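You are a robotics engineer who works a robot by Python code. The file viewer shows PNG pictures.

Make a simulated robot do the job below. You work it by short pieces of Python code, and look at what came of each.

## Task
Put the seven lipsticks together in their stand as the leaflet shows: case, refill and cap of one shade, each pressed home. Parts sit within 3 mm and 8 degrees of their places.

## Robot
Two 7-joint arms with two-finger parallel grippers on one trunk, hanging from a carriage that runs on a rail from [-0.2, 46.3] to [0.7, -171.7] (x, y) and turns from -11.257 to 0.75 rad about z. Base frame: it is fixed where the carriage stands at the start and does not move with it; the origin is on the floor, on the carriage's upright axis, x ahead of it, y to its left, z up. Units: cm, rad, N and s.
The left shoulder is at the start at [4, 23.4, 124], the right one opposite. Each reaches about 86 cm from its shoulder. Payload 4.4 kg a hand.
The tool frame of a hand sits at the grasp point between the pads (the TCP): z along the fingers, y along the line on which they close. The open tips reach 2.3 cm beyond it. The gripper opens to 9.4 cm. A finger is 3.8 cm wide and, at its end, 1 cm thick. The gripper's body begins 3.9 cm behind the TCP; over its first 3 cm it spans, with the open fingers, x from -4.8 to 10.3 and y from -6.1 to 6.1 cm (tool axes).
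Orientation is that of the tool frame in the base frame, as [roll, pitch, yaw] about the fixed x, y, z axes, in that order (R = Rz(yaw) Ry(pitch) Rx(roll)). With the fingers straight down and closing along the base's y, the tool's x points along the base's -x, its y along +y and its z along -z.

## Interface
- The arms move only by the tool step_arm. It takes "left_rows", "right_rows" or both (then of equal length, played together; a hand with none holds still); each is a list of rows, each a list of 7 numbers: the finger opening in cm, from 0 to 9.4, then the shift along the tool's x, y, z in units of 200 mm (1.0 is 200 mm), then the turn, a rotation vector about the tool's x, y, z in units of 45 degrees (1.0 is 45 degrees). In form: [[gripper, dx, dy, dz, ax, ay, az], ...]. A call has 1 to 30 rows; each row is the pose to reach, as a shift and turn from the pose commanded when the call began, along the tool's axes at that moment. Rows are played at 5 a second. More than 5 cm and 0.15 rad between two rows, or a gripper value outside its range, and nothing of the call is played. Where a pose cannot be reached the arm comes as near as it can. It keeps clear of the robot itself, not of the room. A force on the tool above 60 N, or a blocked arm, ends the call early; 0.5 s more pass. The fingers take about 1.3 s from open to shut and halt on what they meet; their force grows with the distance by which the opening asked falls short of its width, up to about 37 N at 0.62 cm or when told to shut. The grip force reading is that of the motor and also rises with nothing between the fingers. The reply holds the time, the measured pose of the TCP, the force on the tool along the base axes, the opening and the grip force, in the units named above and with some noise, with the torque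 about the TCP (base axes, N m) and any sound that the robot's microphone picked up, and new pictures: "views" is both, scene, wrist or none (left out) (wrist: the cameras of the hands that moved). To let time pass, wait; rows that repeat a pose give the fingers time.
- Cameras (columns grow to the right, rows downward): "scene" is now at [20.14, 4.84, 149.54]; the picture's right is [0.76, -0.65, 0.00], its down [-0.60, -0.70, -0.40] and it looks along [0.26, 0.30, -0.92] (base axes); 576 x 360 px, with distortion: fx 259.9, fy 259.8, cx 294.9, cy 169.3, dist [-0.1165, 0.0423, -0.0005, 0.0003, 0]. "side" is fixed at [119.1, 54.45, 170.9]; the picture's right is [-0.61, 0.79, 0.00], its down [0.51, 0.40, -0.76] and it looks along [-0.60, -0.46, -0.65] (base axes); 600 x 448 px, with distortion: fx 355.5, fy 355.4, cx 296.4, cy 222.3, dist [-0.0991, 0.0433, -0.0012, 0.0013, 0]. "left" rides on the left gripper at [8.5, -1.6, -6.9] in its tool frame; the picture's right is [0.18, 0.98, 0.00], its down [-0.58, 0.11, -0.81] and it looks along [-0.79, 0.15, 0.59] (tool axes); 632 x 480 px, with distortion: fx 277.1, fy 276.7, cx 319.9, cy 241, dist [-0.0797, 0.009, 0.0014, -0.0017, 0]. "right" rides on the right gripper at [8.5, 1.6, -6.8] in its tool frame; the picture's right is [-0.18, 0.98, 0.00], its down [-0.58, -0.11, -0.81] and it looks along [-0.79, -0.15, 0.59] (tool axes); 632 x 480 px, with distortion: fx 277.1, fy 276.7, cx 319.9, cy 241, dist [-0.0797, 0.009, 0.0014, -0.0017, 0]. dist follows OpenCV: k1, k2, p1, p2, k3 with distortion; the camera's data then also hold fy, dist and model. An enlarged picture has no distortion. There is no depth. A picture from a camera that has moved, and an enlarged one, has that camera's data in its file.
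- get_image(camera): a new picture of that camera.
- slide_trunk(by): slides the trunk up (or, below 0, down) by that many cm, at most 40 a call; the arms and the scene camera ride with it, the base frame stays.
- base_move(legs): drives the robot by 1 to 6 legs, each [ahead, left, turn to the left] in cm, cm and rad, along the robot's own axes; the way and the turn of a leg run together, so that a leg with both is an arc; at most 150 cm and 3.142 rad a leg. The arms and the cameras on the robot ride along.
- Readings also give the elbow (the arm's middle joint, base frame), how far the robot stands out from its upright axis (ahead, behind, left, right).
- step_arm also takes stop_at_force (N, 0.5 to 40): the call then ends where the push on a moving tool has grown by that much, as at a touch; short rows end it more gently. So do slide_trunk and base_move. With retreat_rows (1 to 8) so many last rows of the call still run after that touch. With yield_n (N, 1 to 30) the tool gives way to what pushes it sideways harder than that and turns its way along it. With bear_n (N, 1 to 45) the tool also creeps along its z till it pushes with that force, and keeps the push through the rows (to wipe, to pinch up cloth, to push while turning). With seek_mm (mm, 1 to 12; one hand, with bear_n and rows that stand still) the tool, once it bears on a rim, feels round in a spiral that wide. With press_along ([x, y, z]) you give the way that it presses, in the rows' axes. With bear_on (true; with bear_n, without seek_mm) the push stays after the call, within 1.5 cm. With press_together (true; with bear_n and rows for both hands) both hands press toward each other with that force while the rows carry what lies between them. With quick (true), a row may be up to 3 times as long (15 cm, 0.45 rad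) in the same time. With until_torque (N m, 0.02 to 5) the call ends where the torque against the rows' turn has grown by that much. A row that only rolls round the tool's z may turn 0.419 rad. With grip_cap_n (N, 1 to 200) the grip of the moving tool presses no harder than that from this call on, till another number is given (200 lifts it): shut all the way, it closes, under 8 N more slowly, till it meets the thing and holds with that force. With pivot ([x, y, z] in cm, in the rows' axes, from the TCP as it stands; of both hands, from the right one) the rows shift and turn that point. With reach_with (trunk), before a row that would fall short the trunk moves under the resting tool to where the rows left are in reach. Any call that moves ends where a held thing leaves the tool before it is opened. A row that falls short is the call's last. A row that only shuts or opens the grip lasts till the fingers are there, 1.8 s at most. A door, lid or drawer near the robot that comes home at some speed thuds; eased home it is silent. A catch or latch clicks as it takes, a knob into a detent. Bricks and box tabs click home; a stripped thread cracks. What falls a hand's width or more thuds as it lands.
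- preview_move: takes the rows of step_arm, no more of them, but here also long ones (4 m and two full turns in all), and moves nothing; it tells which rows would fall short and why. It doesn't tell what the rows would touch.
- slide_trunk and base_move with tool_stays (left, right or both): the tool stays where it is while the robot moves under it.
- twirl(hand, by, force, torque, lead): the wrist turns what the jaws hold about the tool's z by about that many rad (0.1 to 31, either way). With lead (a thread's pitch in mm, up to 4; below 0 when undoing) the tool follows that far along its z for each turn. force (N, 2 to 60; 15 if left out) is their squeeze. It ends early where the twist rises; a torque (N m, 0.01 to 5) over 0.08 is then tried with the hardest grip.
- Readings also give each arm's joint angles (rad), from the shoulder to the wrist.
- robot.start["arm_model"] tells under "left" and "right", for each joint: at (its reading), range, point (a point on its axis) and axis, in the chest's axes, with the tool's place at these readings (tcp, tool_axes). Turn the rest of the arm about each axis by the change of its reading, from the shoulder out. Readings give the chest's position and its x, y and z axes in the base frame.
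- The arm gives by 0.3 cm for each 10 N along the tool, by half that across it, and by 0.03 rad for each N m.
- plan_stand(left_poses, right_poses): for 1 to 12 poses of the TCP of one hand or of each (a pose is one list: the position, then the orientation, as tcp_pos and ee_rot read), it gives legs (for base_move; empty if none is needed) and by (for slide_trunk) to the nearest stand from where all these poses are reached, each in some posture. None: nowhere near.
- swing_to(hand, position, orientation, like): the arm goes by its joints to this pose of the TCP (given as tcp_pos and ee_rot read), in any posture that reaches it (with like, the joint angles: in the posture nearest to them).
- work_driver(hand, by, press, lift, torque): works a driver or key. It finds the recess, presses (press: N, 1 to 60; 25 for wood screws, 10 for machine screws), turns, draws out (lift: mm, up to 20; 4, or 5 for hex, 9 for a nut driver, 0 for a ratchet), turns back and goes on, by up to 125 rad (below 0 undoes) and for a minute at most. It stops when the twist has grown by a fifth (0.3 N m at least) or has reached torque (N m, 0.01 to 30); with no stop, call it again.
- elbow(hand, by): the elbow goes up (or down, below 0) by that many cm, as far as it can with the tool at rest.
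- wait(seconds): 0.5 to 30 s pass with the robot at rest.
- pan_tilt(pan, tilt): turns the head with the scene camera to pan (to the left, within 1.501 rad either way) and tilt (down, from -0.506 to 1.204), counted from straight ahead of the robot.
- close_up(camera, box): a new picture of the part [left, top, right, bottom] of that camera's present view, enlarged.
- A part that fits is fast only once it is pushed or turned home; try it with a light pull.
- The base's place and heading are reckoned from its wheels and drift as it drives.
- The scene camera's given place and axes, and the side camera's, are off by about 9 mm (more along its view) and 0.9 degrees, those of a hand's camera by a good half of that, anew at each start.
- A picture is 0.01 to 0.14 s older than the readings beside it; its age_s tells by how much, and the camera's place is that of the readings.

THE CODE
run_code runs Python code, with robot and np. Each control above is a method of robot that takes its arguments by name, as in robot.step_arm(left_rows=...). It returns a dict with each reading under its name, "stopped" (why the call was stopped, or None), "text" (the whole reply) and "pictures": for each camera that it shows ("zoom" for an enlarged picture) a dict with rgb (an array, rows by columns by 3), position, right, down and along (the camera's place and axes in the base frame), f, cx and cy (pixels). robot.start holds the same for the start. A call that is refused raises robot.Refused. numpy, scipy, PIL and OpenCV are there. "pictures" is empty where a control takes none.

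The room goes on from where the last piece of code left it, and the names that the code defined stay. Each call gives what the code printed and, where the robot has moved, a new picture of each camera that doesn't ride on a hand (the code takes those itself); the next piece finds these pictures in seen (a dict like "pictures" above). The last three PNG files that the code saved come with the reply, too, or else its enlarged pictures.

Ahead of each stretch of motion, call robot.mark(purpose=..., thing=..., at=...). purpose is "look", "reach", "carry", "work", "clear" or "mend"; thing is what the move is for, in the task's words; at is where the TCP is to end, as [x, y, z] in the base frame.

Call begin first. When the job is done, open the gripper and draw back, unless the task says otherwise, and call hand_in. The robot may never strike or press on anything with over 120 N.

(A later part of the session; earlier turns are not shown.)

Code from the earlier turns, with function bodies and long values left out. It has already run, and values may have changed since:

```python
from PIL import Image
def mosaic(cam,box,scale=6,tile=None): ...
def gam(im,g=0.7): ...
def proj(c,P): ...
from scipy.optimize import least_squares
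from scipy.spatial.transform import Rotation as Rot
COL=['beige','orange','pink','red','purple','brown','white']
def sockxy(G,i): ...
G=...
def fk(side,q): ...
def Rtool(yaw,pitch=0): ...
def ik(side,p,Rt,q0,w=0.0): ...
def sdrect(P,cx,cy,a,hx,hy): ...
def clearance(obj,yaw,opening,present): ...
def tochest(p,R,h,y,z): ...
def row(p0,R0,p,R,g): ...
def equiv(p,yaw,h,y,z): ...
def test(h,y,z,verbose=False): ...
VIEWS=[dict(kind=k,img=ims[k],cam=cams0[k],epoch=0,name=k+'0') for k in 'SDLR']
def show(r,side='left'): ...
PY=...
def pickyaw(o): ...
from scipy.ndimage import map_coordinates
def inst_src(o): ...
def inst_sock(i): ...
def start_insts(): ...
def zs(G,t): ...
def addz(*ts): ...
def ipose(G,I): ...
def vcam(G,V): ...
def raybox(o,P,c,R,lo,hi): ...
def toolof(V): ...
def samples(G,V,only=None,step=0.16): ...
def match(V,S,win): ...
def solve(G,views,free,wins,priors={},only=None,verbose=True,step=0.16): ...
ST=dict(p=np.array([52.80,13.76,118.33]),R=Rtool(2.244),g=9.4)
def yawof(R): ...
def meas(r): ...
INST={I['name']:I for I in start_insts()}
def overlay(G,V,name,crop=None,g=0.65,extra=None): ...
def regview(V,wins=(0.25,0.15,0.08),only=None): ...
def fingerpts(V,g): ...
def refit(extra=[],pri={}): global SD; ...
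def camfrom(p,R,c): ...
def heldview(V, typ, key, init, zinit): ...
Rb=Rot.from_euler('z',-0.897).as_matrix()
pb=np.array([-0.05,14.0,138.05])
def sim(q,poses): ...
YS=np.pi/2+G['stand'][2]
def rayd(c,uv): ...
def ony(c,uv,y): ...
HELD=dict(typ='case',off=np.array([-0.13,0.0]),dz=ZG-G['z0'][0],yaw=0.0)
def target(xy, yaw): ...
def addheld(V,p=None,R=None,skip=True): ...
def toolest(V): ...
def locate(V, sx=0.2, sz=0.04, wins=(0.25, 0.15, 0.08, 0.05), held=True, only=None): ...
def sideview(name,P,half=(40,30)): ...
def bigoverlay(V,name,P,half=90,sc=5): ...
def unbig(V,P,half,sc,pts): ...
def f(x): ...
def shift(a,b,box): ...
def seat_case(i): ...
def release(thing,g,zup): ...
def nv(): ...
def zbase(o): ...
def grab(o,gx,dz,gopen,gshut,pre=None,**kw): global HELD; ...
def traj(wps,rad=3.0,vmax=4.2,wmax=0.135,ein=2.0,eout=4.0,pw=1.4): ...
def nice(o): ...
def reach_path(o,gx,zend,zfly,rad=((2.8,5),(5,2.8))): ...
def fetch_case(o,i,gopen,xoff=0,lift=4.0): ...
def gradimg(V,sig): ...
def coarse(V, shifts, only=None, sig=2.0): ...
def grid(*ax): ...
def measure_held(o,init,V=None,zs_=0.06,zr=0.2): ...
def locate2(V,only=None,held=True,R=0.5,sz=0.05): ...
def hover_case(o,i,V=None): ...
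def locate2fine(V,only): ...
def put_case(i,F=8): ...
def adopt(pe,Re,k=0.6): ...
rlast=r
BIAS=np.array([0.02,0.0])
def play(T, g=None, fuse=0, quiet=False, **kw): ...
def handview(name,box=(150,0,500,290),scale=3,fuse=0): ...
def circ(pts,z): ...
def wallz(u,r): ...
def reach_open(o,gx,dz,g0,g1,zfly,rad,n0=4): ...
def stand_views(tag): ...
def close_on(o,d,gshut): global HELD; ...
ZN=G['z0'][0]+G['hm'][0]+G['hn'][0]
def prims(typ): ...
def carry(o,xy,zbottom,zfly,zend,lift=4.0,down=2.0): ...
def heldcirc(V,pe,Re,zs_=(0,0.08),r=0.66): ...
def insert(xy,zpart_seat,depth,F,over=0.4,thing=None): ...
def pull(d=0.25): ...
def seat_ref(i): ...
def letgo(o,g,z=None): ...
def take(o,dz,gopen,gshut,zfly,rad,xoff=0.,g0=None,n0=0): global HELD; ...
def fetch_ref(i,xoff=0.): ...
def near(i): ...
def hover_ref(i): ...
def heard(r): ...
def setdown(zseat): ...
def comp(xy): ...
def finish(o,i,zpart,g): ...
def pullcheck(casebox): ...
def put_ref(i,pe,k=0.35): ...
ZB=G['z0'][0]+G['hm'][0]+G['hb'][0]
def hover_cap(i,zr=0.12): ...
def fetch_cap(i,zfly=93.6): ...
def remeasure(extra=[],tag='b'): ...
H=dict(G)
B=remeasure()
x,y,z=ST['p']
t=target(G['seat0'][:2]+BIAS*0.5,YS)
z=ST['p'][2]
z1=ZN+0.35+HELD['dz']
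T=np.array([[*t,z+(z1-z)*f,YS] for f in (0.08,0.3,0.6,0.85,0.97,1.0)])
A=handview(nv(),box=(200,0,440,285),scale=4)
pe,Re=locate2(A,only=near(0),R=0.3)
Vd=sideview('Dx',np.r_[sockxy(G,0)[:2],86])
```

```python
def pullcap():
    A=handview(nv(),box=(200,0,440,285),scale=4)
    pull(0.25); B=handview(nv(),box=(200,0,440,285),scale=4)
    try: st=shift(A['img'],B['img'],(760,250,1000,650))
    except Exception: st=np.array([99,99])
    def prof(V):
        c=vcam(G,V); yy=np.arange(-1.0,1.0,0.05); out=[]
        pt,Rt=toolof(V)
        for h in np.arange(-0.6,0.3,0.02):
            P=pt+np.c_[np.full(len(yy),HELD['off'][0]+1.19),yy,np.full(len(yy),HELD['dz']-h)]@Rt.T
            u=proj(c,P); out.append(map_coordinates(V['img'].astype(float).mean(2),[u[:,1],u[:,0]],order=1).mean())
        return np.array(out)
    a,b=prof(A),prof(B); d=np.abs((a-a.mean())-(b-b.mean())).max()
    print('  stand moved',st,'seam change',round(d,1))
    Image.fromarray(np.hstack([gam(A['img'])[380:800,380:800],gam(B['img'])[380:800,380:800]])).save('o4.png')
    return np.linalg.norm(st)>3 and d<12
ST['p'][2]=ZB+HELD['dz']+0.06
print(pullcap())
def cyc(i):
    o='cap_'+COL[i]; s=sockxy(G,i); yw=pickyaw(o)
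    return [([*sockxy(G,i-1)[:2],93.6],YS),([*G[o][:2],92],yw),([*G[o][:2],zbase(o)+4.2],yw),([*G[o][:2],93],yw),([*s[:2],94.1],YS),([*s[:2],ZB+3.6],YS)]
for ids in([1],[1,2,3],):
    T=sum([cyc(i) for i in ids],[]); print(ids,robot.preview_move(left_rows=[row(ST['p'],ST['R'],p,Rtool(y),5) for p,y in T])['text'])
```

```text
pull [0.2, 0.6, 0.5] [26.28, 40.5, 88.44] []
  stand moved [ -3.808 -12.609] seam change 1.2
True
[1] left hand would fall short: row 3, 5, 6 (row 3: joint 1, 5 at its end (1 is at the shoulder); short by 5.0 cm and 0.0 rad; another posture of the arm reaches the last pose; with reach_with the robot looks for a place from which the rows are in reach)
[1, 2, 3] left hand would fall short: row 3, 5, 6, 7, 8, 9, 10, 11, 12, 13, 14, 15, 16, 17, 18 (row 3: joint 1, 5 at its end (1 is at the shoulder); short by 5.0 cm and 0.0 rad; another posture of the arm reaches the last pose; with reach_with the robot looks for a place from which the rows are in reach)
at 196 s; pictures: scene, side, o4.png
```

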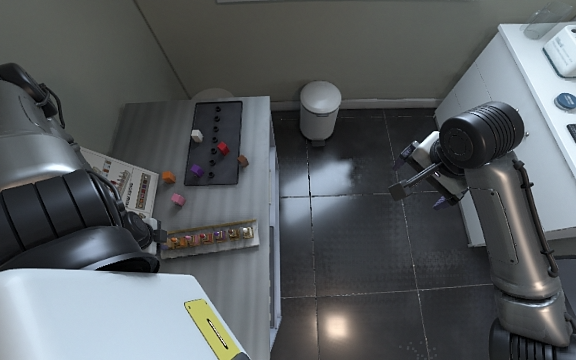

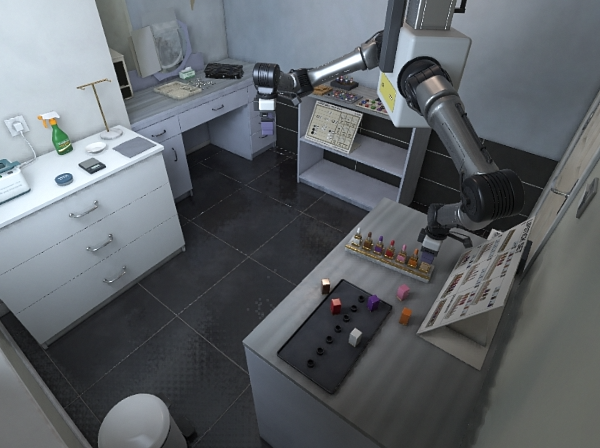

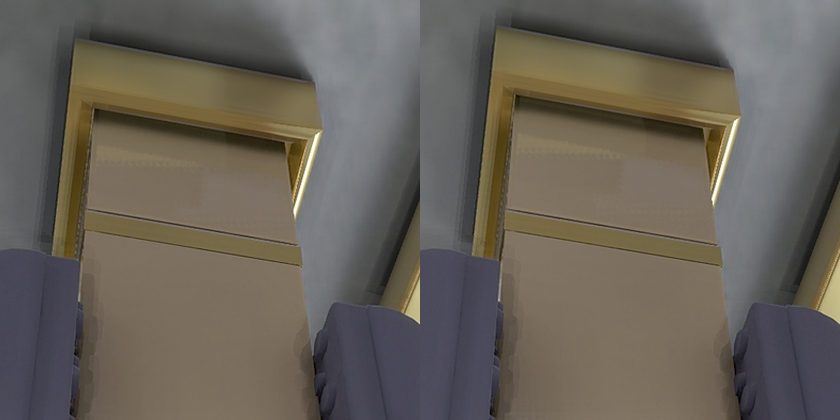

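```python
def seat_cap(i):
    INST['cap_'+COL[i]]=dict(name='cap_'+COL[i],typ='cap',key='seat%d'%i,k=0,z={'z0':1,'hm':1,'hb':1})
    INST.pop('ref_'+COL[i],None); INST['case_'+COL[i]]['typ']='body'
_prims2=prims
def prims(typ): return [('box','wb',{}, {'hb':1})] if typ=='body' else _prims2(typ)
finish('cap_beige',0,ZB,4.0); seat_cap(0)
def family(p,yaw,q0,q1s):
    pc=Rb.T@(np.array(p)-pb); Rc=Rb.T@Rtool(yaw); q=np.array(q0,float); out=[]
    for q3 in q1s:
        full=lambda x:np.r_[x[:2],q3,x[2:]]
        f=lambda x:(lambda P,R,*_:np.r_[P-pc,20*Rot.from_matrix(R@Rc.T).as_rotvec()])(*fk('left',full(x)))
        so=least_squares(f,np.r_[q[:2],q[3:]]); q=full(so.x); out.append(q.copy()); print('  ',q,round(so.cost,4),Rb@fk('left',q)[2][3]+pb)
    return out
o='cap_orange'
for z in (95,83.1):
    print(z); family([*G[o][:2],z],pickyaw(o),[-0.7,1.3,-0.4,1.8,1.0,-0.5,1.0],[-0.1,-0.3,-0.5,-0.7,-0.9,-1.2])
print(rlast['left_joint angles'])
```

```text
set down [0.7, -0.5, 5.4] [26.36, 40.37, 88.05] []
  let go 4.0 [-0.3, 0.2, -0.1]
95
   [-1.418  1.687 -0.1    1.906  0.311 -0.432  2.432] 32.2305 [ 52.65   45.223 135.598]
   [-1.43   1.914 -0.3    1.941 -0.253 -0.4    3.183] 20.376 [ 56.075  38.275 136.744]
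   [-1.445  2.112 -0.5    1.983 -0.797 -0.51   3.859] 5.1055 [ 57.81   31.758 137.585]
   [-1.168  2.037 -0.7    2.012 -0.94  -0.414  3.877] 0.0 [ 56.824  35.388 141.742]
   [-0.778  1.89  -0.9    2.012 -0.552 -0.25   3.344] 0.0 [ 54.14   41.904 143.403]
   [-0.356  1.821 -1.2    2.012  0.02  -0.207  2.679] 0.0 [ 51.743  45.995 143.703]
83.1
   [-1.08   1.232 -0.1    1.691  0.927 -0.459  1.374] 0.0 [ 42.204  55.093 129.313]
   [-0.996  1.347 -0.3    1.691  0.832 -0.357  1.587] 0.0 [ 45.326  52.924 130.542]
   [-0.862  1.408 -0.5    1.691  0.734 -0.303  1.752] 0.0 [ 46.996  51.477 131.063]
   [-0.702  1.442 -0.7    1.691  0.649 -0.274  1.878] 0.0 [ 47.982  50.511 131.318]
   [-0.53   1.462 -0.9    1.691  0.576 -0.255  1.979] 0.0 [ 48.643  49.813 131.464]
   [-0.26   1.478 -1.2    1.691  0.482 -0.237  2.104] 0.0 [ 49.345  49.019 131.596]
[-0.553, 1.354, -1.22, 2.213, 2.862, 0.85, -2.012]
at 198 s; pictures: scene, side
```

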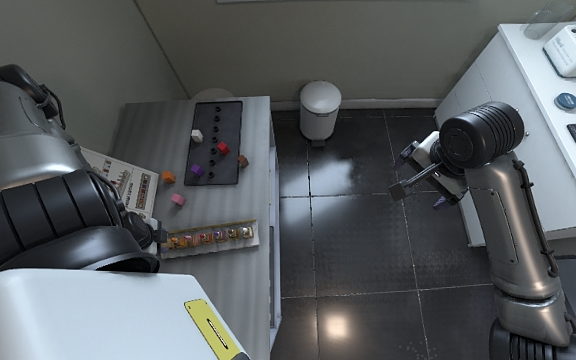

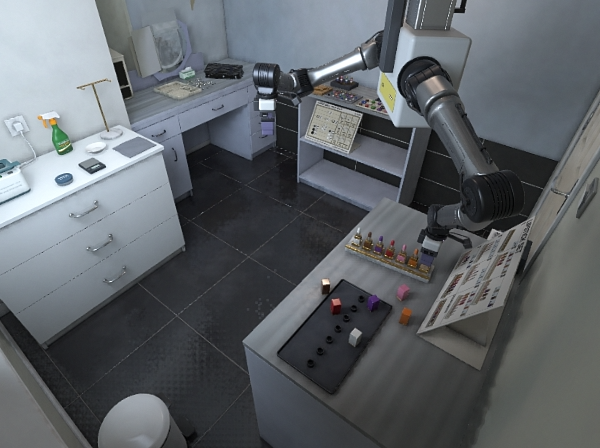

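```python
PY['cap_orange']=0; yw=pickyaw(o)
print('start'); qs=family([*ST['p'][:2],94],YS,rlast['left_joint angles'],[-1.1])[0]
print('goal'); Q=family([*G[o][:2],91],yw,[-0.7,1.5,-0.5,1.9,0.5,-0.3,-1.2],[-0.3,-0.5,-0.7,-0.9,-1.1])
def leafdist(P):
    n=np.array([0,-0.859,0.512]); return (P-[0,48.8,79.2])@n
pts=np.array([[x,y,z] for x,y,z in [(1.9,3,2.3),(-1.9,3,2.3),(1.9,-3,2.3),(-1.9,-3,2.3),(10.3,-3.3,-5),(10.3,0,-5),(10.3,-1.6,-9),(3,6.1,-3.9),(3,-6.1,-3.9),(-4.8,6.1,-3.9),(-4.8,-6.1,-3.9)]])
qg=Q[2]
for t in np.linspace(0,1,11):
    q=qs+(qg-qs)*t; P,R,J,_=fk('left',q); P=Rb@P+pb; R=Rb@R; W_=P+pts@R.T
    print(round(t,1),P,'tilt',round(np.degrees(np.arccos(-R[2,2]))),'yaw',round(np.degrees(yawof(R))),'low',W_[:,2].min().round(1),'leaflet',leafdist(W_).min().round(1),'elbow',Rb@J[3]+pb)
```

```text
start
   [-0.738  1.481 -1.1    2.38   2.798  0.908 -1.945] 0.0 [ 47.786  51.021 132.555]
goal
   [-1.464  1.896 -0.3    1.873 -0.573 -0.337  0.334] 3.491 [ 55.806  38.938 136.264]
   [-1.299  1.93  -0.5    1.916 -0.792 -0.346  0.553] 0.0 [ 56.105  38.247 138.57 ]
   [-0.933  1.778 -0.7    1.916 -0.315 -0.233 -0.068] 0.0 [ 53.494  43.889 139.563]
   [-0.672  1.732 -0.9    1.916 -0.035 -0.22  -0.399] 0.0 [ 52.297  45.865 139.655]
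   [-0.434  1.709 -1.1    1.916  0.15  -0.222 -0.617] 0.0 [ 51.479  47.082 139.637]
code78:11: RuntimeWarning: invalid value encountered in arccos
  print(round(t,1),P,'tilt',round(np.degrees(np.arccos(-R[2,2]))),'yaw',round(np.degrees(yawof(R))),'low',W_[:,2].min().round(1),'leaflet',leafdist(W_).min().round(1),'elbow',Rb@J[3]+pb)
Traceback (most recent call last):
  File "code78", line 11, in <module>
    print(round(t,1),P,'tilt',round(np.degrees(np.arccos(-R[2,2]))),'yaw',round(np.degrees(yawof(R))),'low',W_[:,2].min().round(1),'leaflet',leafdist(W_).min().round(1),'elbow',Rb@J[3]+pb)
                              ~~~~~^^^^^^^^^^^^^^^^^^^^^^^^^^^^^^^^
ValueError: cannot convert float NaN to integer
at 198 s; pictures: none, as the robot has not moved
```

```python
def simswing(qs,qg):
    for t in np.linspace(0,1,11):
        q=qs+(qg-qs)*t; P,R,J,_=fk('left',q); P=Rb@P+pb; R=Rb@R; W_=P+pts@R.T
        print(round(t,1),P,'tilt',round(np.degrees(np.arccos(np.clip(-R[2,2],-1,1)))),'yaw',round(np.degrees(yawof(R))),'low',W_[:,2].min().round(1),'leaflet',leafdist(W_).min().round(1),'elbow',Rb@J[3]+pb)
simswing(qs,Q[3])
Q2=family([*G[o][:2],89],yw,Q[3],[-0.9,-0.7,-0.5]); simswing(qs,Q2[1])
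```

```text
0.0 [26.344 40.536 94.   ] tilt 0 yaw 97 low 91.7 leaflet 8.5 elbow [ 47.786  51.021 132.555]
0.1 [28.801 37.594 93.475] tilt 13 yaw 93 low 90.7 leaflet 8.7 elbow [ 48.348  50.548 133.213]
0.2 [30.278 35.277 93.577] tilt 23 yaw 87 low 90.6 leaflet 9.3 elbow [ 48.887  50.065 133.885]
0.3 [30.972 33.933 93.873] tilt 31 yaw 78 low 90.8 leaflet 9.6 elbow [ 49.402  49.572 134.568]
0.4 [31.296 33.741 94.008] tilt 35 yaw 68 low 91.0 leaflet 9.5 elbow [ 49.892  49.068 135.264]
0.5 [31.774 34.675 93.774] tilt 36 yaw 57 low 90.7 leaflet 8.8 elbow [ 50.358  48.556 135.971]
0.6 [32.93  36.503 93.146] tilt 34 yaw 46 low 90.1 leaflet 7.9 elbow [ 50.798  48.034 136.688]
0.7 [35.159 38.826 92.269] tilt 29 yaw 35 low 89.3 leaflet 6.9 elbow [ 51.212  47.504 137.416]
0.8 [38.643 41.152 91.413] tilt 21 yaw 25 low 88.6 leaflet 6.6 elbow [ 51.601  46.966 138.154]
0.9 [43.296 42.979 90.896] tilt 11 yaw 16 low 88.3 leaflet 6.7 elbow [ 51.963  46.419 138.9  ]
1.0 [48.779 43.888 91.   ] tilt 0 yaw 8 low 88.7 leaflet 6.3 elbow [ 52.297  45.865 139.655]
   [-0.631  1.66  -0.9    1.864  0.173 -0.224 -0.647] 0.0 [ 51.385  47.268 137.626]
   [-0.86   1.682 -0.7    1.864  0.036 -0.221 -0.484] 0.0 [ 52.013  46.357 137.651]
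   [-1.117  1.734 -0.5    1.864 -0.229 -0.227 -0.167] 0.0 [ 53.157  44.532 137.604]
0.0 [26.344 40.536 94.   ] tilt 0 yaw 97 low 91.7 leaflet 8.5 elbow [ 47.786  51.021 132.555]
0.1 [28.798 37.743 93.296] tilt 12 yaw 93 low 90.6 leaflet 8.5 elbow [ 48.232  50.655 133.107]
0.2 [30.33  35.539 93.19 ] tilt 23 yaw 87 low 90.2 leaflet 8.9 elbow [ 48.674  50.266 133.652]
0.3 [31.114 34.247 93.272] tilt 30 yaw 78 low 90.2 leaflet 9.1 elbow [ 49.112  49.855 134.187]
0.4 [31.529 34.041 93.203] tilt 34 yaw 68 low 90.1 leaflet 8.8 elbow [ 49.545  49.421 134.714]
0.5 [32.069 34.906 92.784] tilt 35 yaw 57 low 89.7 leaflet 8.2 elbow [ 49.973  48.964 135.231]
0.6 [33.234 36.636 91.984] tilt 33 yaw 45 low 88.9 leaflet 7.2 elbow [ 50.395  48.486 135.737]
0.7 [35.416 38.866 90.938] tilt 28 yaw 35 low 87.9 leaflet 6.2 elbow [ 50.81   47.986 136.233]
0.8 [38.809 41.131 89.895] tilt 20 yaw 25 low 87.0 leaflet 5.8 elbow [ 51.219  47.464 136.718]
0.9 [43.362 42.945 89.158] tilt 11 yaw 16 low 86.5 leaflet 5.8 elbow [ 51.62   46.921 137.19 ]
1.0 [48.779 43.888 89.   ] tilt 0 yaw 8 low 86.7 leaflet 5.3 elbow [ 52.013  46.357 137.651]
at 198 s; pictures: none, as the robot has not moved
```

```python
x,y,z=ST['p']
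T=traj([[x,y,94,YS],[x+3,y,96,YS]],rad=[(2.3,3)],ein=2,eout=2)
print(robot.preview_move(left_rows=[row(ST['p'],ST['R'],t[:3],Rtool(t[3]),4) for t in T])['text'])
robot.mark(purpose='clear',thing='beige cap',at=[float(x+3),float(y),96.0])
r=play(T)
like=family([*G[o][:2],92],yw,Q[3],[-0.9])[0]
simswing(np.array(r['left_joint angles']),like)
```

```text
every row is in reach
t 198.8 stop None pos [29.32, 40.59, 96.21] rot [-3.141, -0.001, 1.693] F [0.1, 0.8, 0.5] T [0.03, 0.05, 0.0] w 4.0 gf 0.1
    ["left joints allow a turn about the tool's z of: [1.047, -4.887]"]
    rows 5 err [-0.024  0.054  0.21 ] [ 0.001  0.001 -0.003] elbow [50.26, 48.7, 136.08] q [-0.593, 1.614, -1.23, 2.426, 2.801, 0.846, -1.876] chest z 137.89
   [-0.695  1.769 -0.9    1.941 -0.155 -0.221 -0.259] 0.0 [ 52.753  45.036 140.642]
0.0 [29.314 40.418 96.412] tilt 0 yaw 97 low 94.1 leaflet 9.8 elbow [ 50.178  48.817 136.375]
0.1 [31.248 37.543 95.869] tilt 12 yaw 93 low 93.2 leaflet 10.0 elbow [ 50.447  48.502 136.829]
0.2 [32.232 35.383 95.885] tilt 22 yaw 86 low 93.0 leaflet 10.4 elbow [ 50.714  48.173 137.278]
0.3 [32.52  34.259 96.049] tilt 30 yaw 78 low 93.1 leaflet 10.6 elbow [ 50.979  47.829 137.721]
0.4 [32.552 34.303 96.03 ] tilt 34 yaw 68 low 93.0 leaflet 10.2 elbow [ 51.242  47.472 138.158]
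0.5 [32.85  35.433 95.646] tilt 34 yaw 57 low 92.6 leaflet 9.4 elbow [ 51.502  47.1   138.589]
0.6 [33.899 37.366 94.883] tilt 32 yaw 46 low 91.8 leaflet 8.3 elbow [ 51.759  46.714 139.014]
0.7 [36.035 39.666 93.883] tilt 27 yaw 36 low 90.9 leaflet 7.4 elbow [ 52.013  46.315 139.432]
0.8 [39.366 41.824 92.89 ] tilt 19 yaw 26 low 90.0 leaflet 7.0 elbow [ 52.264  45.902 139.843]
0.9 [43.742 43.356 92.183] tilt 10 yaw 17 low 89.5 leaflet 7.2 elbow [ 52.511  45.475 140.246]
1.0 [48.779 43.888 92.   ] tilt 0 yaw 8 low 89.7 leaflet 6.8 elbow [ 52.753  45.036 140.642]
at 199 s; pictures: scene, side
```

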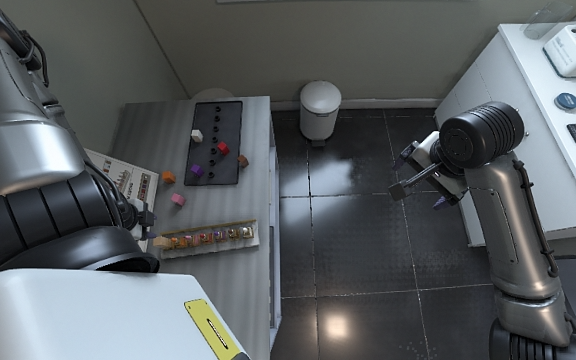

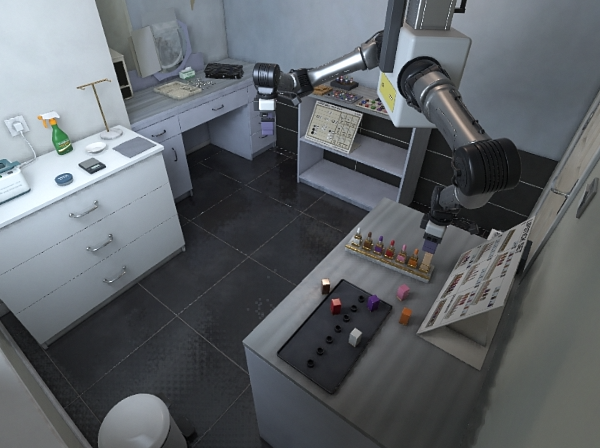

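```python
like=family([*G[o][:2],90.5],yw,Q[3],[-0.9])[0]
robot.mark(purpose='reach',thing='orange cap',at=[*map(float,G[o][:2]),83.1])
r=robot.swing_to(hand='left',position=[*map(float,G[o][:2]),90.5],orientation=[float(np.pi),0.0,float(yw)],like=[float(t) for t in like]); rlast=r
show(r); print(r['left_joint angles'],r['left_elbow'],r['chest position'])
ST.update(p=np.r_[G[o][:2],90.5],R=Rtool(yw))
V=handview(nv(),box=(130,0,520,290),scale=3)
pe,Re=locate2(V,held=False); print(pe-ST['p'],Rot.from_matrix(Re@ST['R'].T).as_rotvec()); overlay(G,V,'o1.png')
def cyc(i,first=False):
    o='cap_'+COL[i]; s=sockxy(G,i); yw=pickyaw(o)
    return ([] if first else [([*sockxy(G,i-1)[:2],93.6],YS),([*G[o][:2],91],yw)])+[([*G[o][:2],zbase(o)+4.2],yw),([*G[o][:2],91],yw),([*s[:2],94.1],YS),([*s[:2],ZB+3.6],YS)]
T=cyc(1,True)+cyc(2)+cyc(3)+cyc(4); print(robot.preview_move(left_rows=[row(ST['p'],ST['R'],p,Rtool(y),5) for p,y in T])['text'])
```

```text
[-0.661  1.713 -0.9    1.903  0.021 -0.22  -0.465] 0.0 [ 52.07   46.247 139.154]
t 203.2 stop None pos [48.66, 43.92, 90.56] rot [3.139, 0.005, 0.142] F [-0.2, 0.5, 0.4] T [0.0, 0.01, -0.02] w 4.0 gf 0.1
[-0.637, 1.721, -0.925, 1.908, 0.021, -0.211, -0.463] [52.16, 46.22, 139.13] [-0.13, 14.09, 137.86]
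  coarse [-0.05 -0.    0.06] 0.69
  locate L86 [ 0.012 -0.011 -0.036 -0.001  0.003  0.001] sd [0.008 0.007 0.009] n 651 inl 0.98
[-0.038 -0.011  0.024] [-0.001  0.003  0.001]
every row is in reach
at 203 s; pictures: scene, side, o1.png
```

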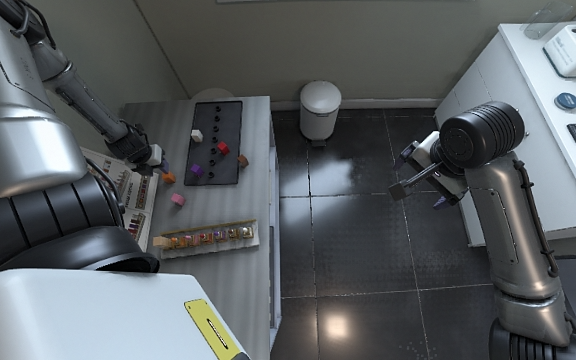

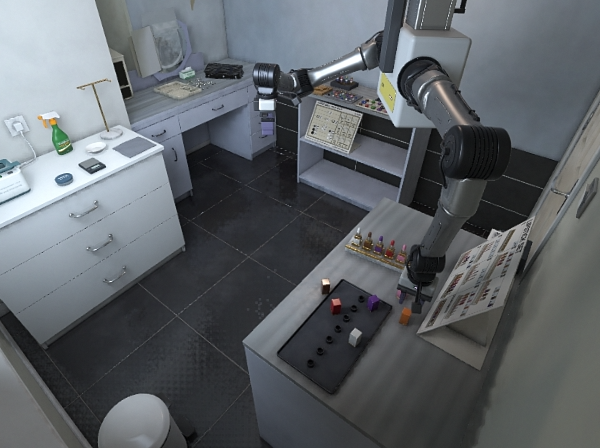

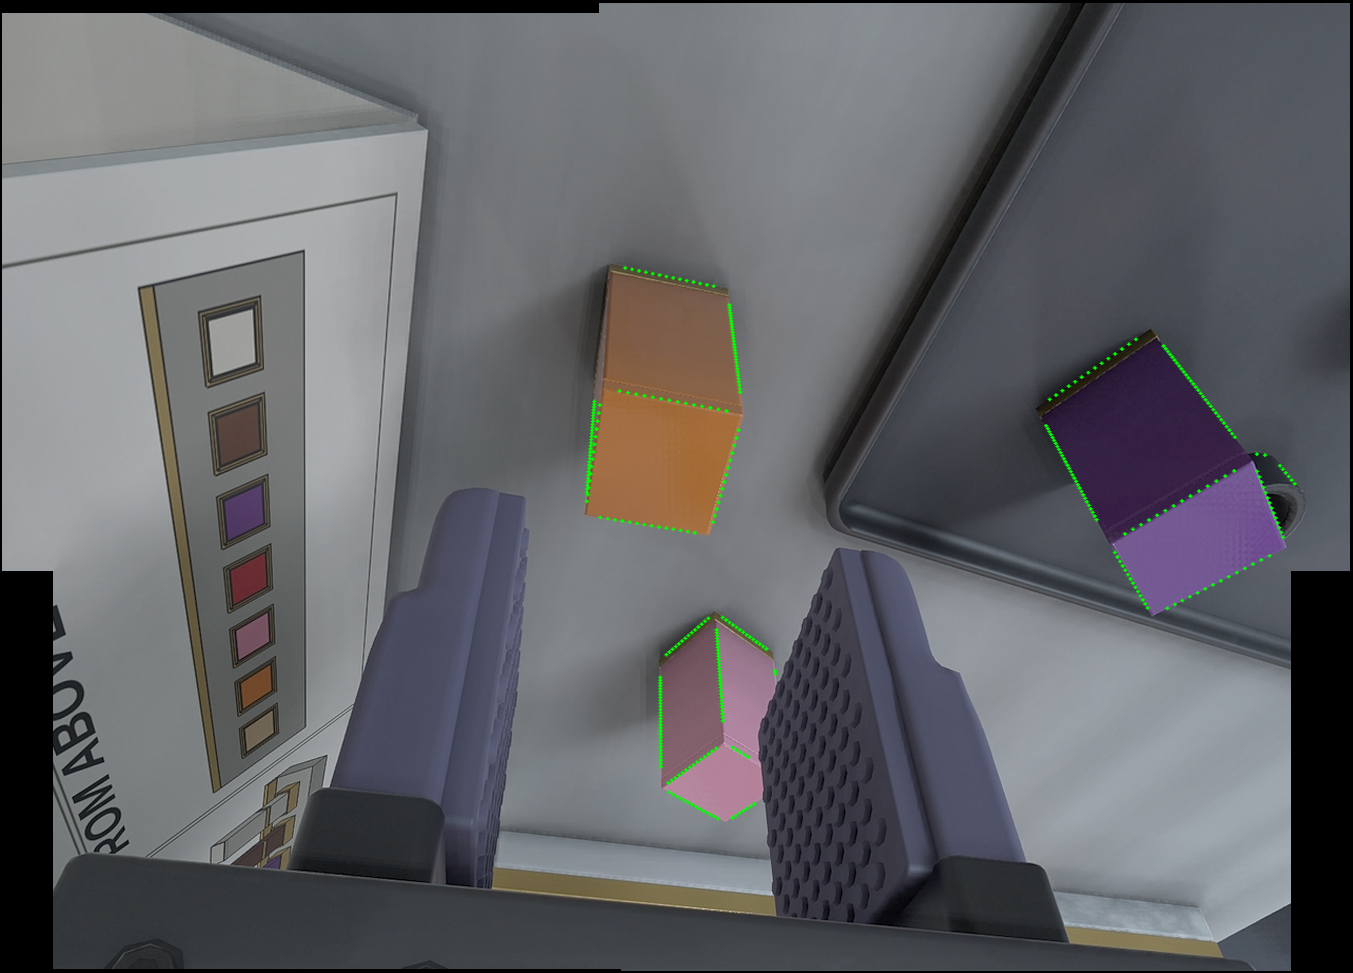

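```python
def comp(xy): return np.zeros(3)
def carry_cap(i):
    o='cap_'+COL[i]
    W=measure_held(o,[0,0.03,0.],V=handview(nv(),box=(220,60,430,285),scale=4)); overlay(G,W,'o3.png')
    t=target(G['seat%d'%i],YS); robot.mark(purpose='carry',thing=nice(o),at=[*map(float,t),float(ZB+HELD['dz'])])
    zf=89.9+HELD['dz']
    T=traj([[*ST['p'][:2],zf,yawof(ST['R'])],[*t,zf,YS],[*t,88.5+HELD['dz'],YS]],rad=[(6.5,8),(3.5,0.7)],eout=5)
    rows=[row(ST['p'],ST['R'],q[:3],Rtool(q[3]),1.85) for q in T]
    nxt=[([*t,ZB+3.6],YS)]+(cyc(i+1) if i<6 else [])
    tx=robot.preview_move(left_rows=rows+[row(ST['p'],ST['R'],p,Rtool(y),1.85) for p,y in nxt])['text']; print('  preview:',tx)
    assert 'every row' in tx
    play(T)
    return hover_cap(i)
ST['p']=ST['p']+[-0.03,0,0.02]
T=traj([[*G[o][:2],zbase(o)+4.2,yw]],ein=2,eout=4); T=np.r_[T,T[-1:]]
r=play(T,g=[4.0]*(len(T)-1)+[1.85]); INST.pop(o); HELD=dict(typ='cap',off=np.array([0,0.03]),dz=4.2,yaw=0.)
assert 2.25<rlast['left_width']<2.5
V,pe,Re=carry_cap(1)
```

```text
t 205.8 stop None pos [48.81, 43.9, 83.03] rot [3.14, -0.002, 0.142] F [0.3, 0.0, -0.3] T [0.0, 0.0, 0.02] w 2.36 gf 29.6
    ["left joints allow a turn about the tool's z of: [1.92, -6.283]"]
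    rows 6 err [ 0.031  0.012 -0.069] [-0.001 -0.002  0.001] elbow [48.37, 50.45, 131.42] q [-0.696, 1.452, -0.714, 1.696, 0.62, -0.265, -1.229] chest z 137.87
  held [-0.023  0.039  0.   ] [-4.097] coarse [-0.11 -0.02  0.05] 0.68
  preview: every row is in reach
t 209.7 stop None pos [26.81, 36.44, 92.58] rot [3.141, -0.001, 1.691] F [-0.4, 0.0, -0.6] T [0.03, -0.04, 0.02] w 2.36 gf 29.2
    ["left joints allow a turn about the tool's z of: [4.189, -1.92]"]
    rows 18 err [-0.047 -0.092 -0.017] [ 0.001 -0.    -0.005] elbow [47.95, 50.34, 129.8] q [-0.41, 1.428, -1.304, 2.398, -0.175, -0.967, 1.079] chest z 137.87
  held [0.012 0.045 0.   ] [-4.097] coarse [ 0.01  0.02 -0.02] 0.73
  coarse [ 0.075  0.075 -0.   ] 0.71
  locate L88 [ 0.001 -0.01  -0.017 -0.     0.001 -0.002] sd [0.007 0.007 0.015] n 437 inl 0.95
  err [ 0.076  0.065 -0.017] part-case [0.063 0.098] above neck [3.756]
at 210 s; pictures: scene, side, o3.png, o1.png, o2.png
```

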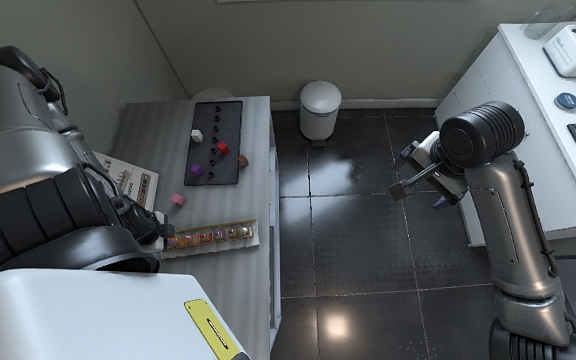

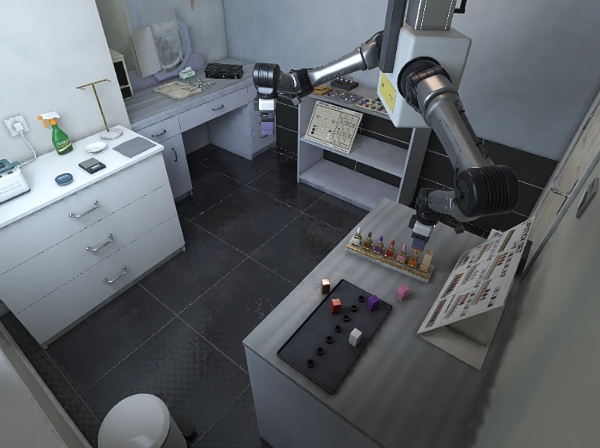

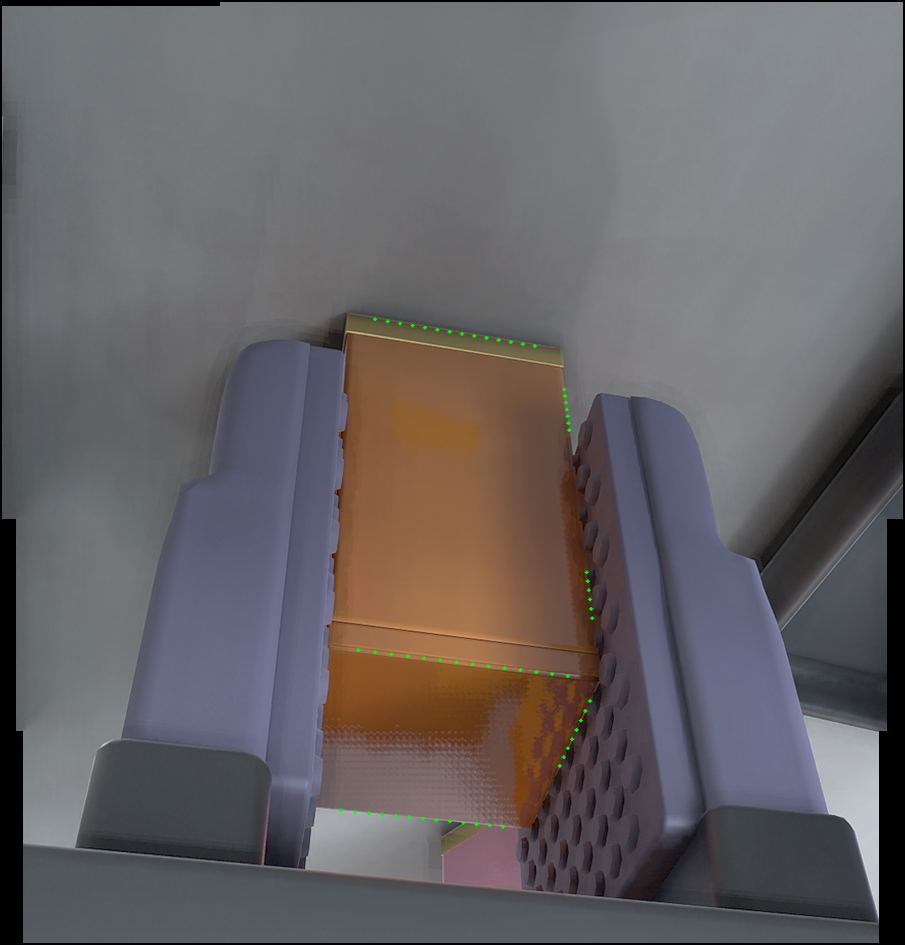

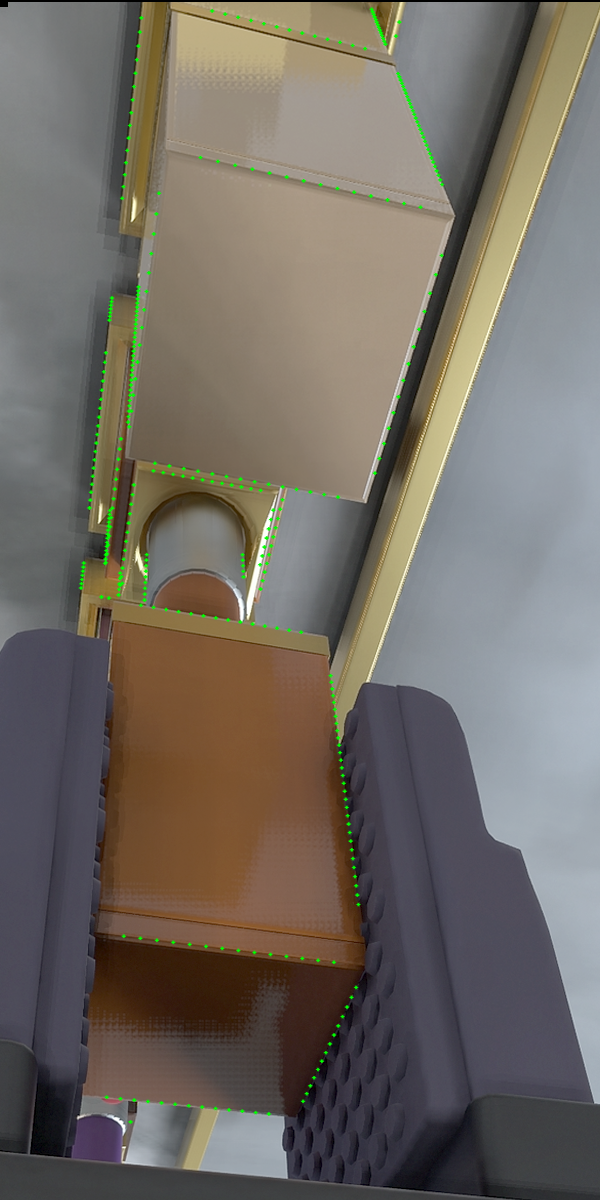

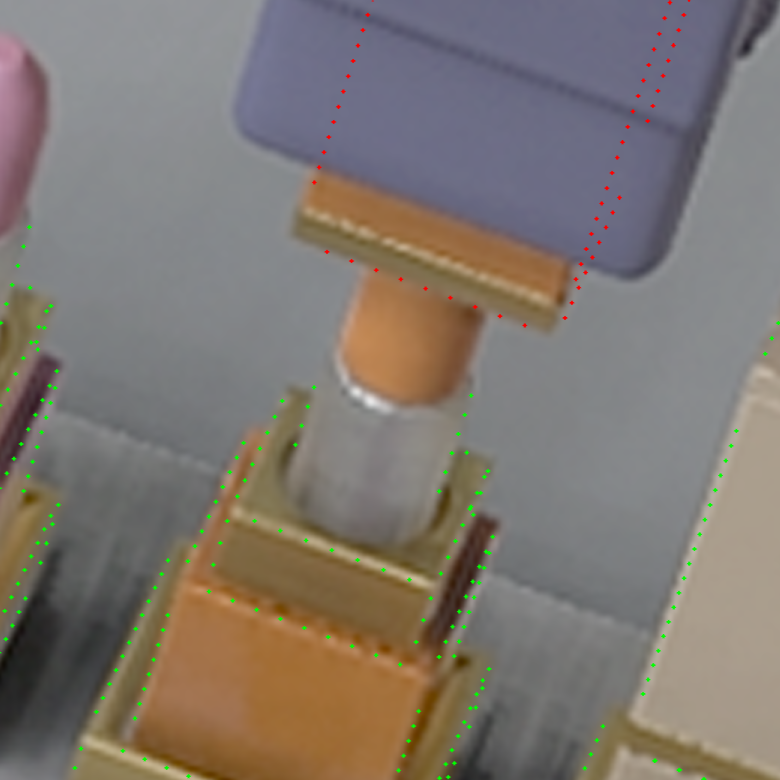

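```python
def put_cap(i,pe,k=0.4):
    ST['p']=ST['p']+k*(pe-ST['p']); o='cap_'+COL[i]; zseat=ZB+HELD['dz']
    xy=G['seat%d'%i][:2]+BIAS*0.5; t=target(xy,YS); z=ST['p'][2]; print('  correction',t-ST['p'][:2])
    robot.mark(purpose='work',thing=nice(o),at=[*map(float,t),float(zseat)])
    zz=[z-0.25]+list(np.arange(z-0.7,zseat+0.3,-0.49))+list(np.arange(zseat+0.1,zseat-0.56,-0.3))
    r=play(np.array([[*t,q,YS] for q in zz]),stop_at_force=10); e=r['left_tcp_pos'][2]-zseat; print('  seat error',e)
    ST['p'][2]=r['left_tcp_pos'][2]
    assert heard(r) and abs(e)<0.35
    ST['p'][2]=zseat+0.06+0.3*e
    assert pullcap()
    finish(o,i,ZB,4.0); seat_cap(i)
def fetch_cap(i):
    o='cap_'+COL[i]; yw=pickyaw(o)
    T=reach_path(o,G[o][:2],zbase(o)+4.2,93.4,rad=((2.1,5),(7,5.0)))
    tx=robot.preview_move(left_rows=[row(ST['p'],ST['R'],q[:3],Rtool(q[3]),4.0) for q in T])['text']; assert 'every row' in tx, tx
    take(o,4.2,4.0,1.85,93.4,((2.1,5),(7,5.0)))
    assert 2.25<rlast['left_width']<2.5
    return carry_cap(i)
put_cap(1,pe+[0,-0.04,0])
PY['cap_pink']=1; print(np.degrees(pickyaw('cap_pink')))
V,pe,Re=fetch_cap(2)
```

```text
correction [-0.01  -0.044]
t 212.8 stop stopped in row 12 (left hand): the force on the tool changed by as much as was asked; the commanded pose now lies on the row's line, as far along as the tool got pos [26.9, 36.42, 87.94] rot [-3.139, -0.001, 1.698] F [0.2, -0.6, 0.5] T [-0.02, -0.01, -0.04] w 2.36 gf 29.3
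    ["left joints allow a turn about the tool's z of: [4.363, -2.443]", 'heard: snap', "stopped in row 12 (left hand): the force on the tool changed by as much as was asked; the commanded pose now lies on the row's line, as far along as the tool got"]
    rows 12 err [ 0.022 -0.078  0.456] [0.001 0.003 0.002] elbow [46.48, 50.26, 126.45] q [-0.342, 1.33, -1.342, 2.257, -0.148, -0.92, 1.061] chest z 137.92
  seat error -0.044049797949810454
  pull [0.5, -0.2, -0.8] [26.87, 36.64, 88.28] []
  stand moved [-3.398 -7.784] seam change 1.0
  set down [0.3, 0.4, 7.7] [26.97, 36.43, 88.17] []
  let go 3.95 [-0.9, -0.1, 1.1]
67.91666222241192
t 218.4 stop None pos [40.73, 39.22, 83.1] rot [3.134, 0.002, 1.185] F [-1.1, 0.5, -0.1] T [0.03, 0.0, 0.01] w 2.38 gf 29.5
    ["left joints allow a turn about the tool's z of: [3.491, -5.061]"]
    rows 12 err [-0.031 -0.096  0.001] [-0.005 -0.006 -0.   ] elbow [48.69, 49.48, 129.11] q [-0.272, 1.422, -1.222, 1.915, 0.147, -0.492, 0.332] chest z 137.93
  held [0.075 0.054 0.001] [-4.123] coarse [0.05 0.02 0.05] 0.65
  preview: every row is in reach
t 220.9 stop None pos [27.31, 32.11, 92.75] rot [-3.14, -0.003, 1.693] F [-0.3, -0.1, 0.0] T [0.0, 0.0, -0.02] w 2.38 gf 29.1
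    ["left joints allow a turn about the tool's z of: [4.014, -2.618]"]
    rows 10 err [-0.085 -0.154  0.127] [ 0.003  0.002 -0.003] elbow [47.33, 50.13, 127.96] q [-0.328, 1.368, -1.253, 2.433, -0.016, -1.054, 0.963] chest z 137.93
  held [0.068 0.05  0.001] [-4.131] coarse [-0.05   0.02  -0.045] 0.62
  coarse [-0.05 -0.05 -0.06] 0.65
  locate L92 [-0.024  0.009  0.031  0.    -0.002 -0.   ] sd [0.007 0.006 0.015] n 418 inl 0.85
  err [-0.074 -0.041 -0.029] part-case [-0.06  -0.046] above neck [3.737]
at 221 s; pictures: scene, side, o3.png, o1.png, o2.png
```

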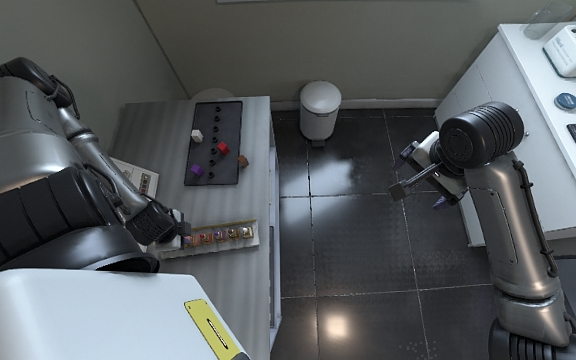

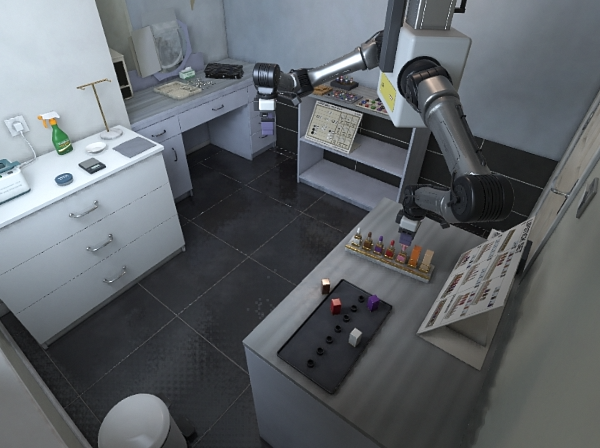

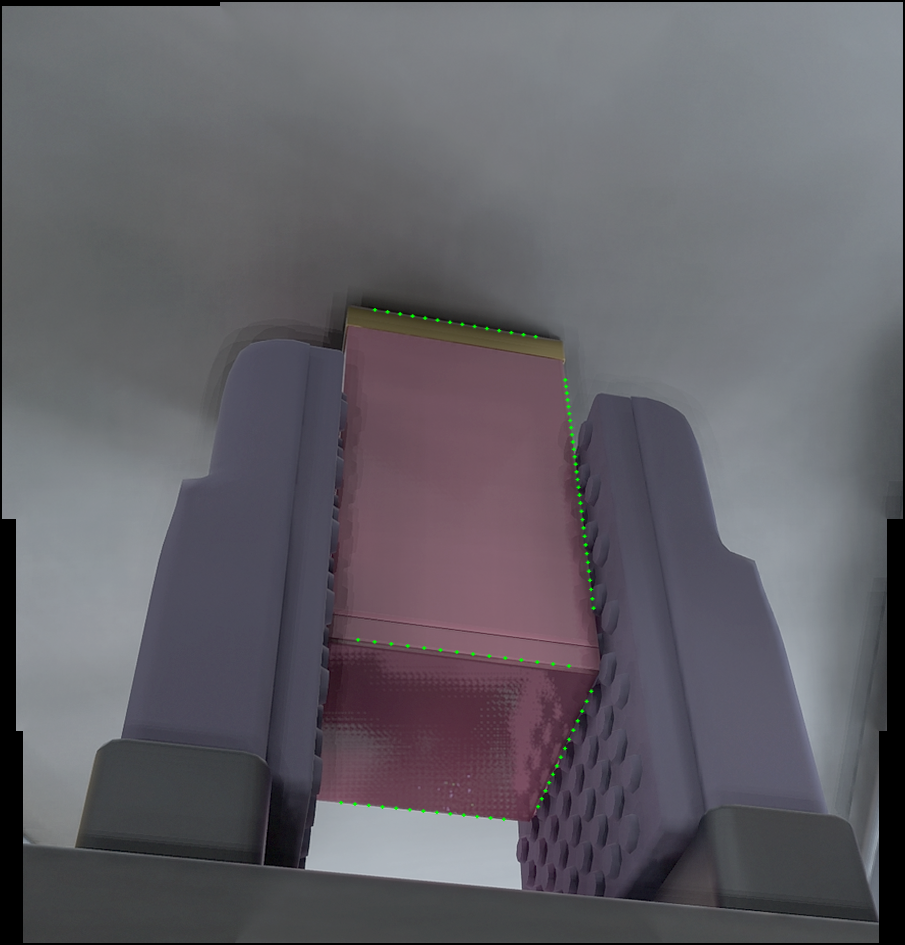

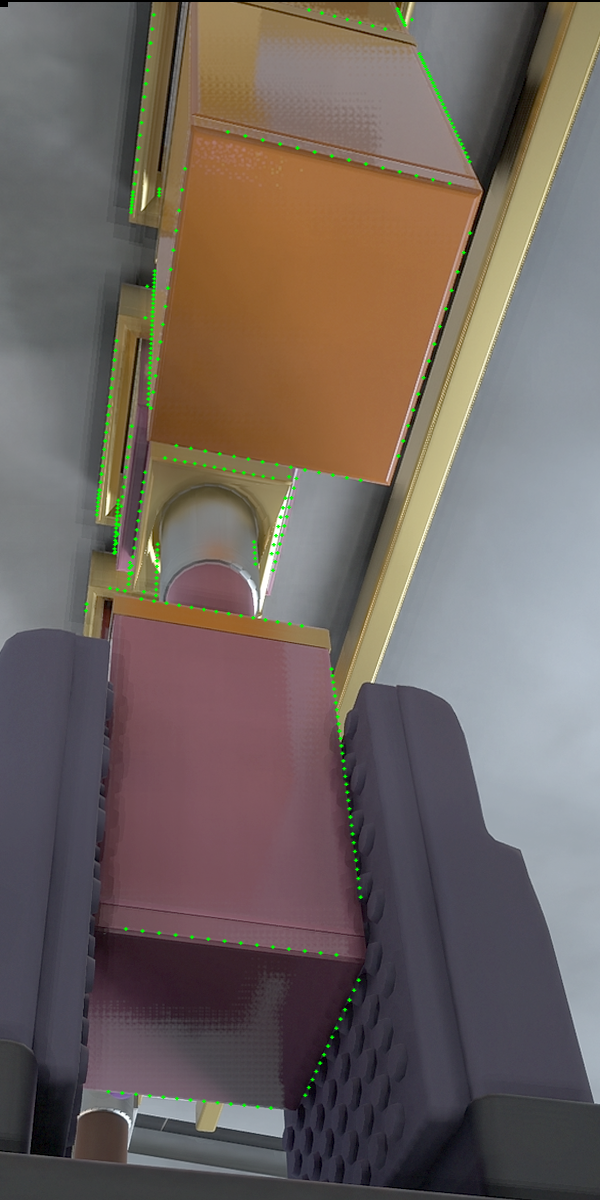

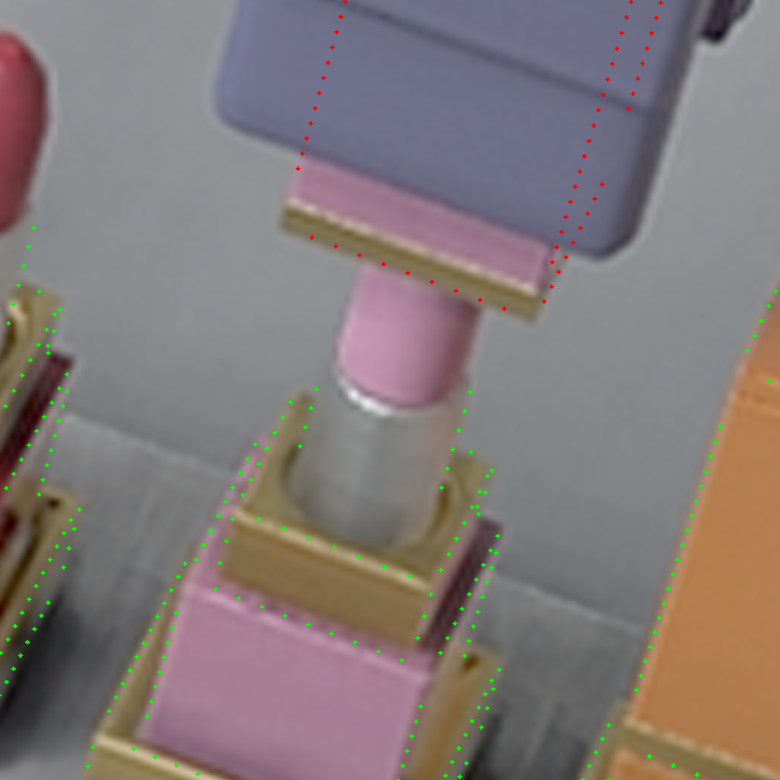

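```python
put_cap(2,pe)
V,pe,Re=fetch_cap(3)
```

```text
correction [0.035 0.023]
t 224.0 stop stopped in row 12 (left hand): the force on the tool changed by as much as was asked; the commanded pose now lies on the row's line, as far along as the tool got pos [27.49, 32.12, 88.2] rot [-3.14, -0.003, 1.693] F [0.1, -0.5, 1.0] T [-0.06, 0.0, -0.03] w 2.38 gf 29.3
    ["left joints allow a turn about the tool's z of: [4.189, -4.014]", 'heard: snap', "stopped in row 12 (left hand): the force on the tool changed by as much as was asked; the commanded pose now lies on the row's line, as far along as the tool got"]
    rows 12 err [ 0.09  -0.151  0.682] [ 0.003  0.002 -0.003] elbow [45.83, 49.61, 124.64] q [-0.314, 1.278, -1.248, 2.29, -0.002, -0.998, 0.929] chest z 137.92
  seat error 0.18231292829585755
  pull [0.4, -0.1, -0.5] [27.51, 32.15, 88.19] []
  stand moved [-10.813   4.302] seam change 1.1
  set down [-0.3, -0.1, 8.5] [27.34, 32.25, 88.22] []
  let go 3.96 [-0.7, 0.5, -0.1]
t 230.4 stop None pos [58.8, 25.37, 83.48] rot [-3.14, 0.004, 2.419] F [-0.2, -0.1, 0.2] T [0.02, 0.03, 0.02] w 2.35 gf 28.9
    ["left joints allow a turn about the tool's z of: [3.665, -4.887]"]
    rows 16 err [-0.065 -0.004 -0.02 ] [-0.004 -0.002 -0.003] elbow [49.49, 45.12, 123.96] q [0.042, 1.253, -0.901, 1.573, 1.105, -0.768, 0.534] chest z 137.93
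  held [-0.16   0.003 -0.   ] [-4.118] coarse [-0.15  -0.02   0.075] 0.69
  preview: every row is in reach
t 233.5 stop None pos [27.64, 28.27, 92.77] rot [-3.14, -0.002, 1.699] F [-0.2, -0.3, 0.9] T [-0.01, -0.02, -0.02] w 2.35 gf 29.5
    ["left joints allow a turn about the tool's z of: [4.014, -3.84]"]
    rows 14 err [-0.218 -0.     0.152] [0.002 0.002 0.003] elbow [47.0, 49.46, 125.09] q [-0.297, 1.293, -1.154, 2.454, 0.117, -1.152, 0.867] chest z 137.93
  held [-0.03   0.037 -0.001] [-4.03] coarse [0.11 0.   0.08] 0.7
  coarse [-0.15  -0.025  0.06 ] 0.58
  locate L96 [-0.017  0.009  0.02   0.    -0.001  0.002] sd [0.007 0.006 0.015] n 448 inl 0.92
  err [-0.167 -0.016  0.08 ] part-case [-0.214  0.108] above neck [3.94]
at 234 s; pictures: scene, side, o3.png, o1.png, o2.png
```

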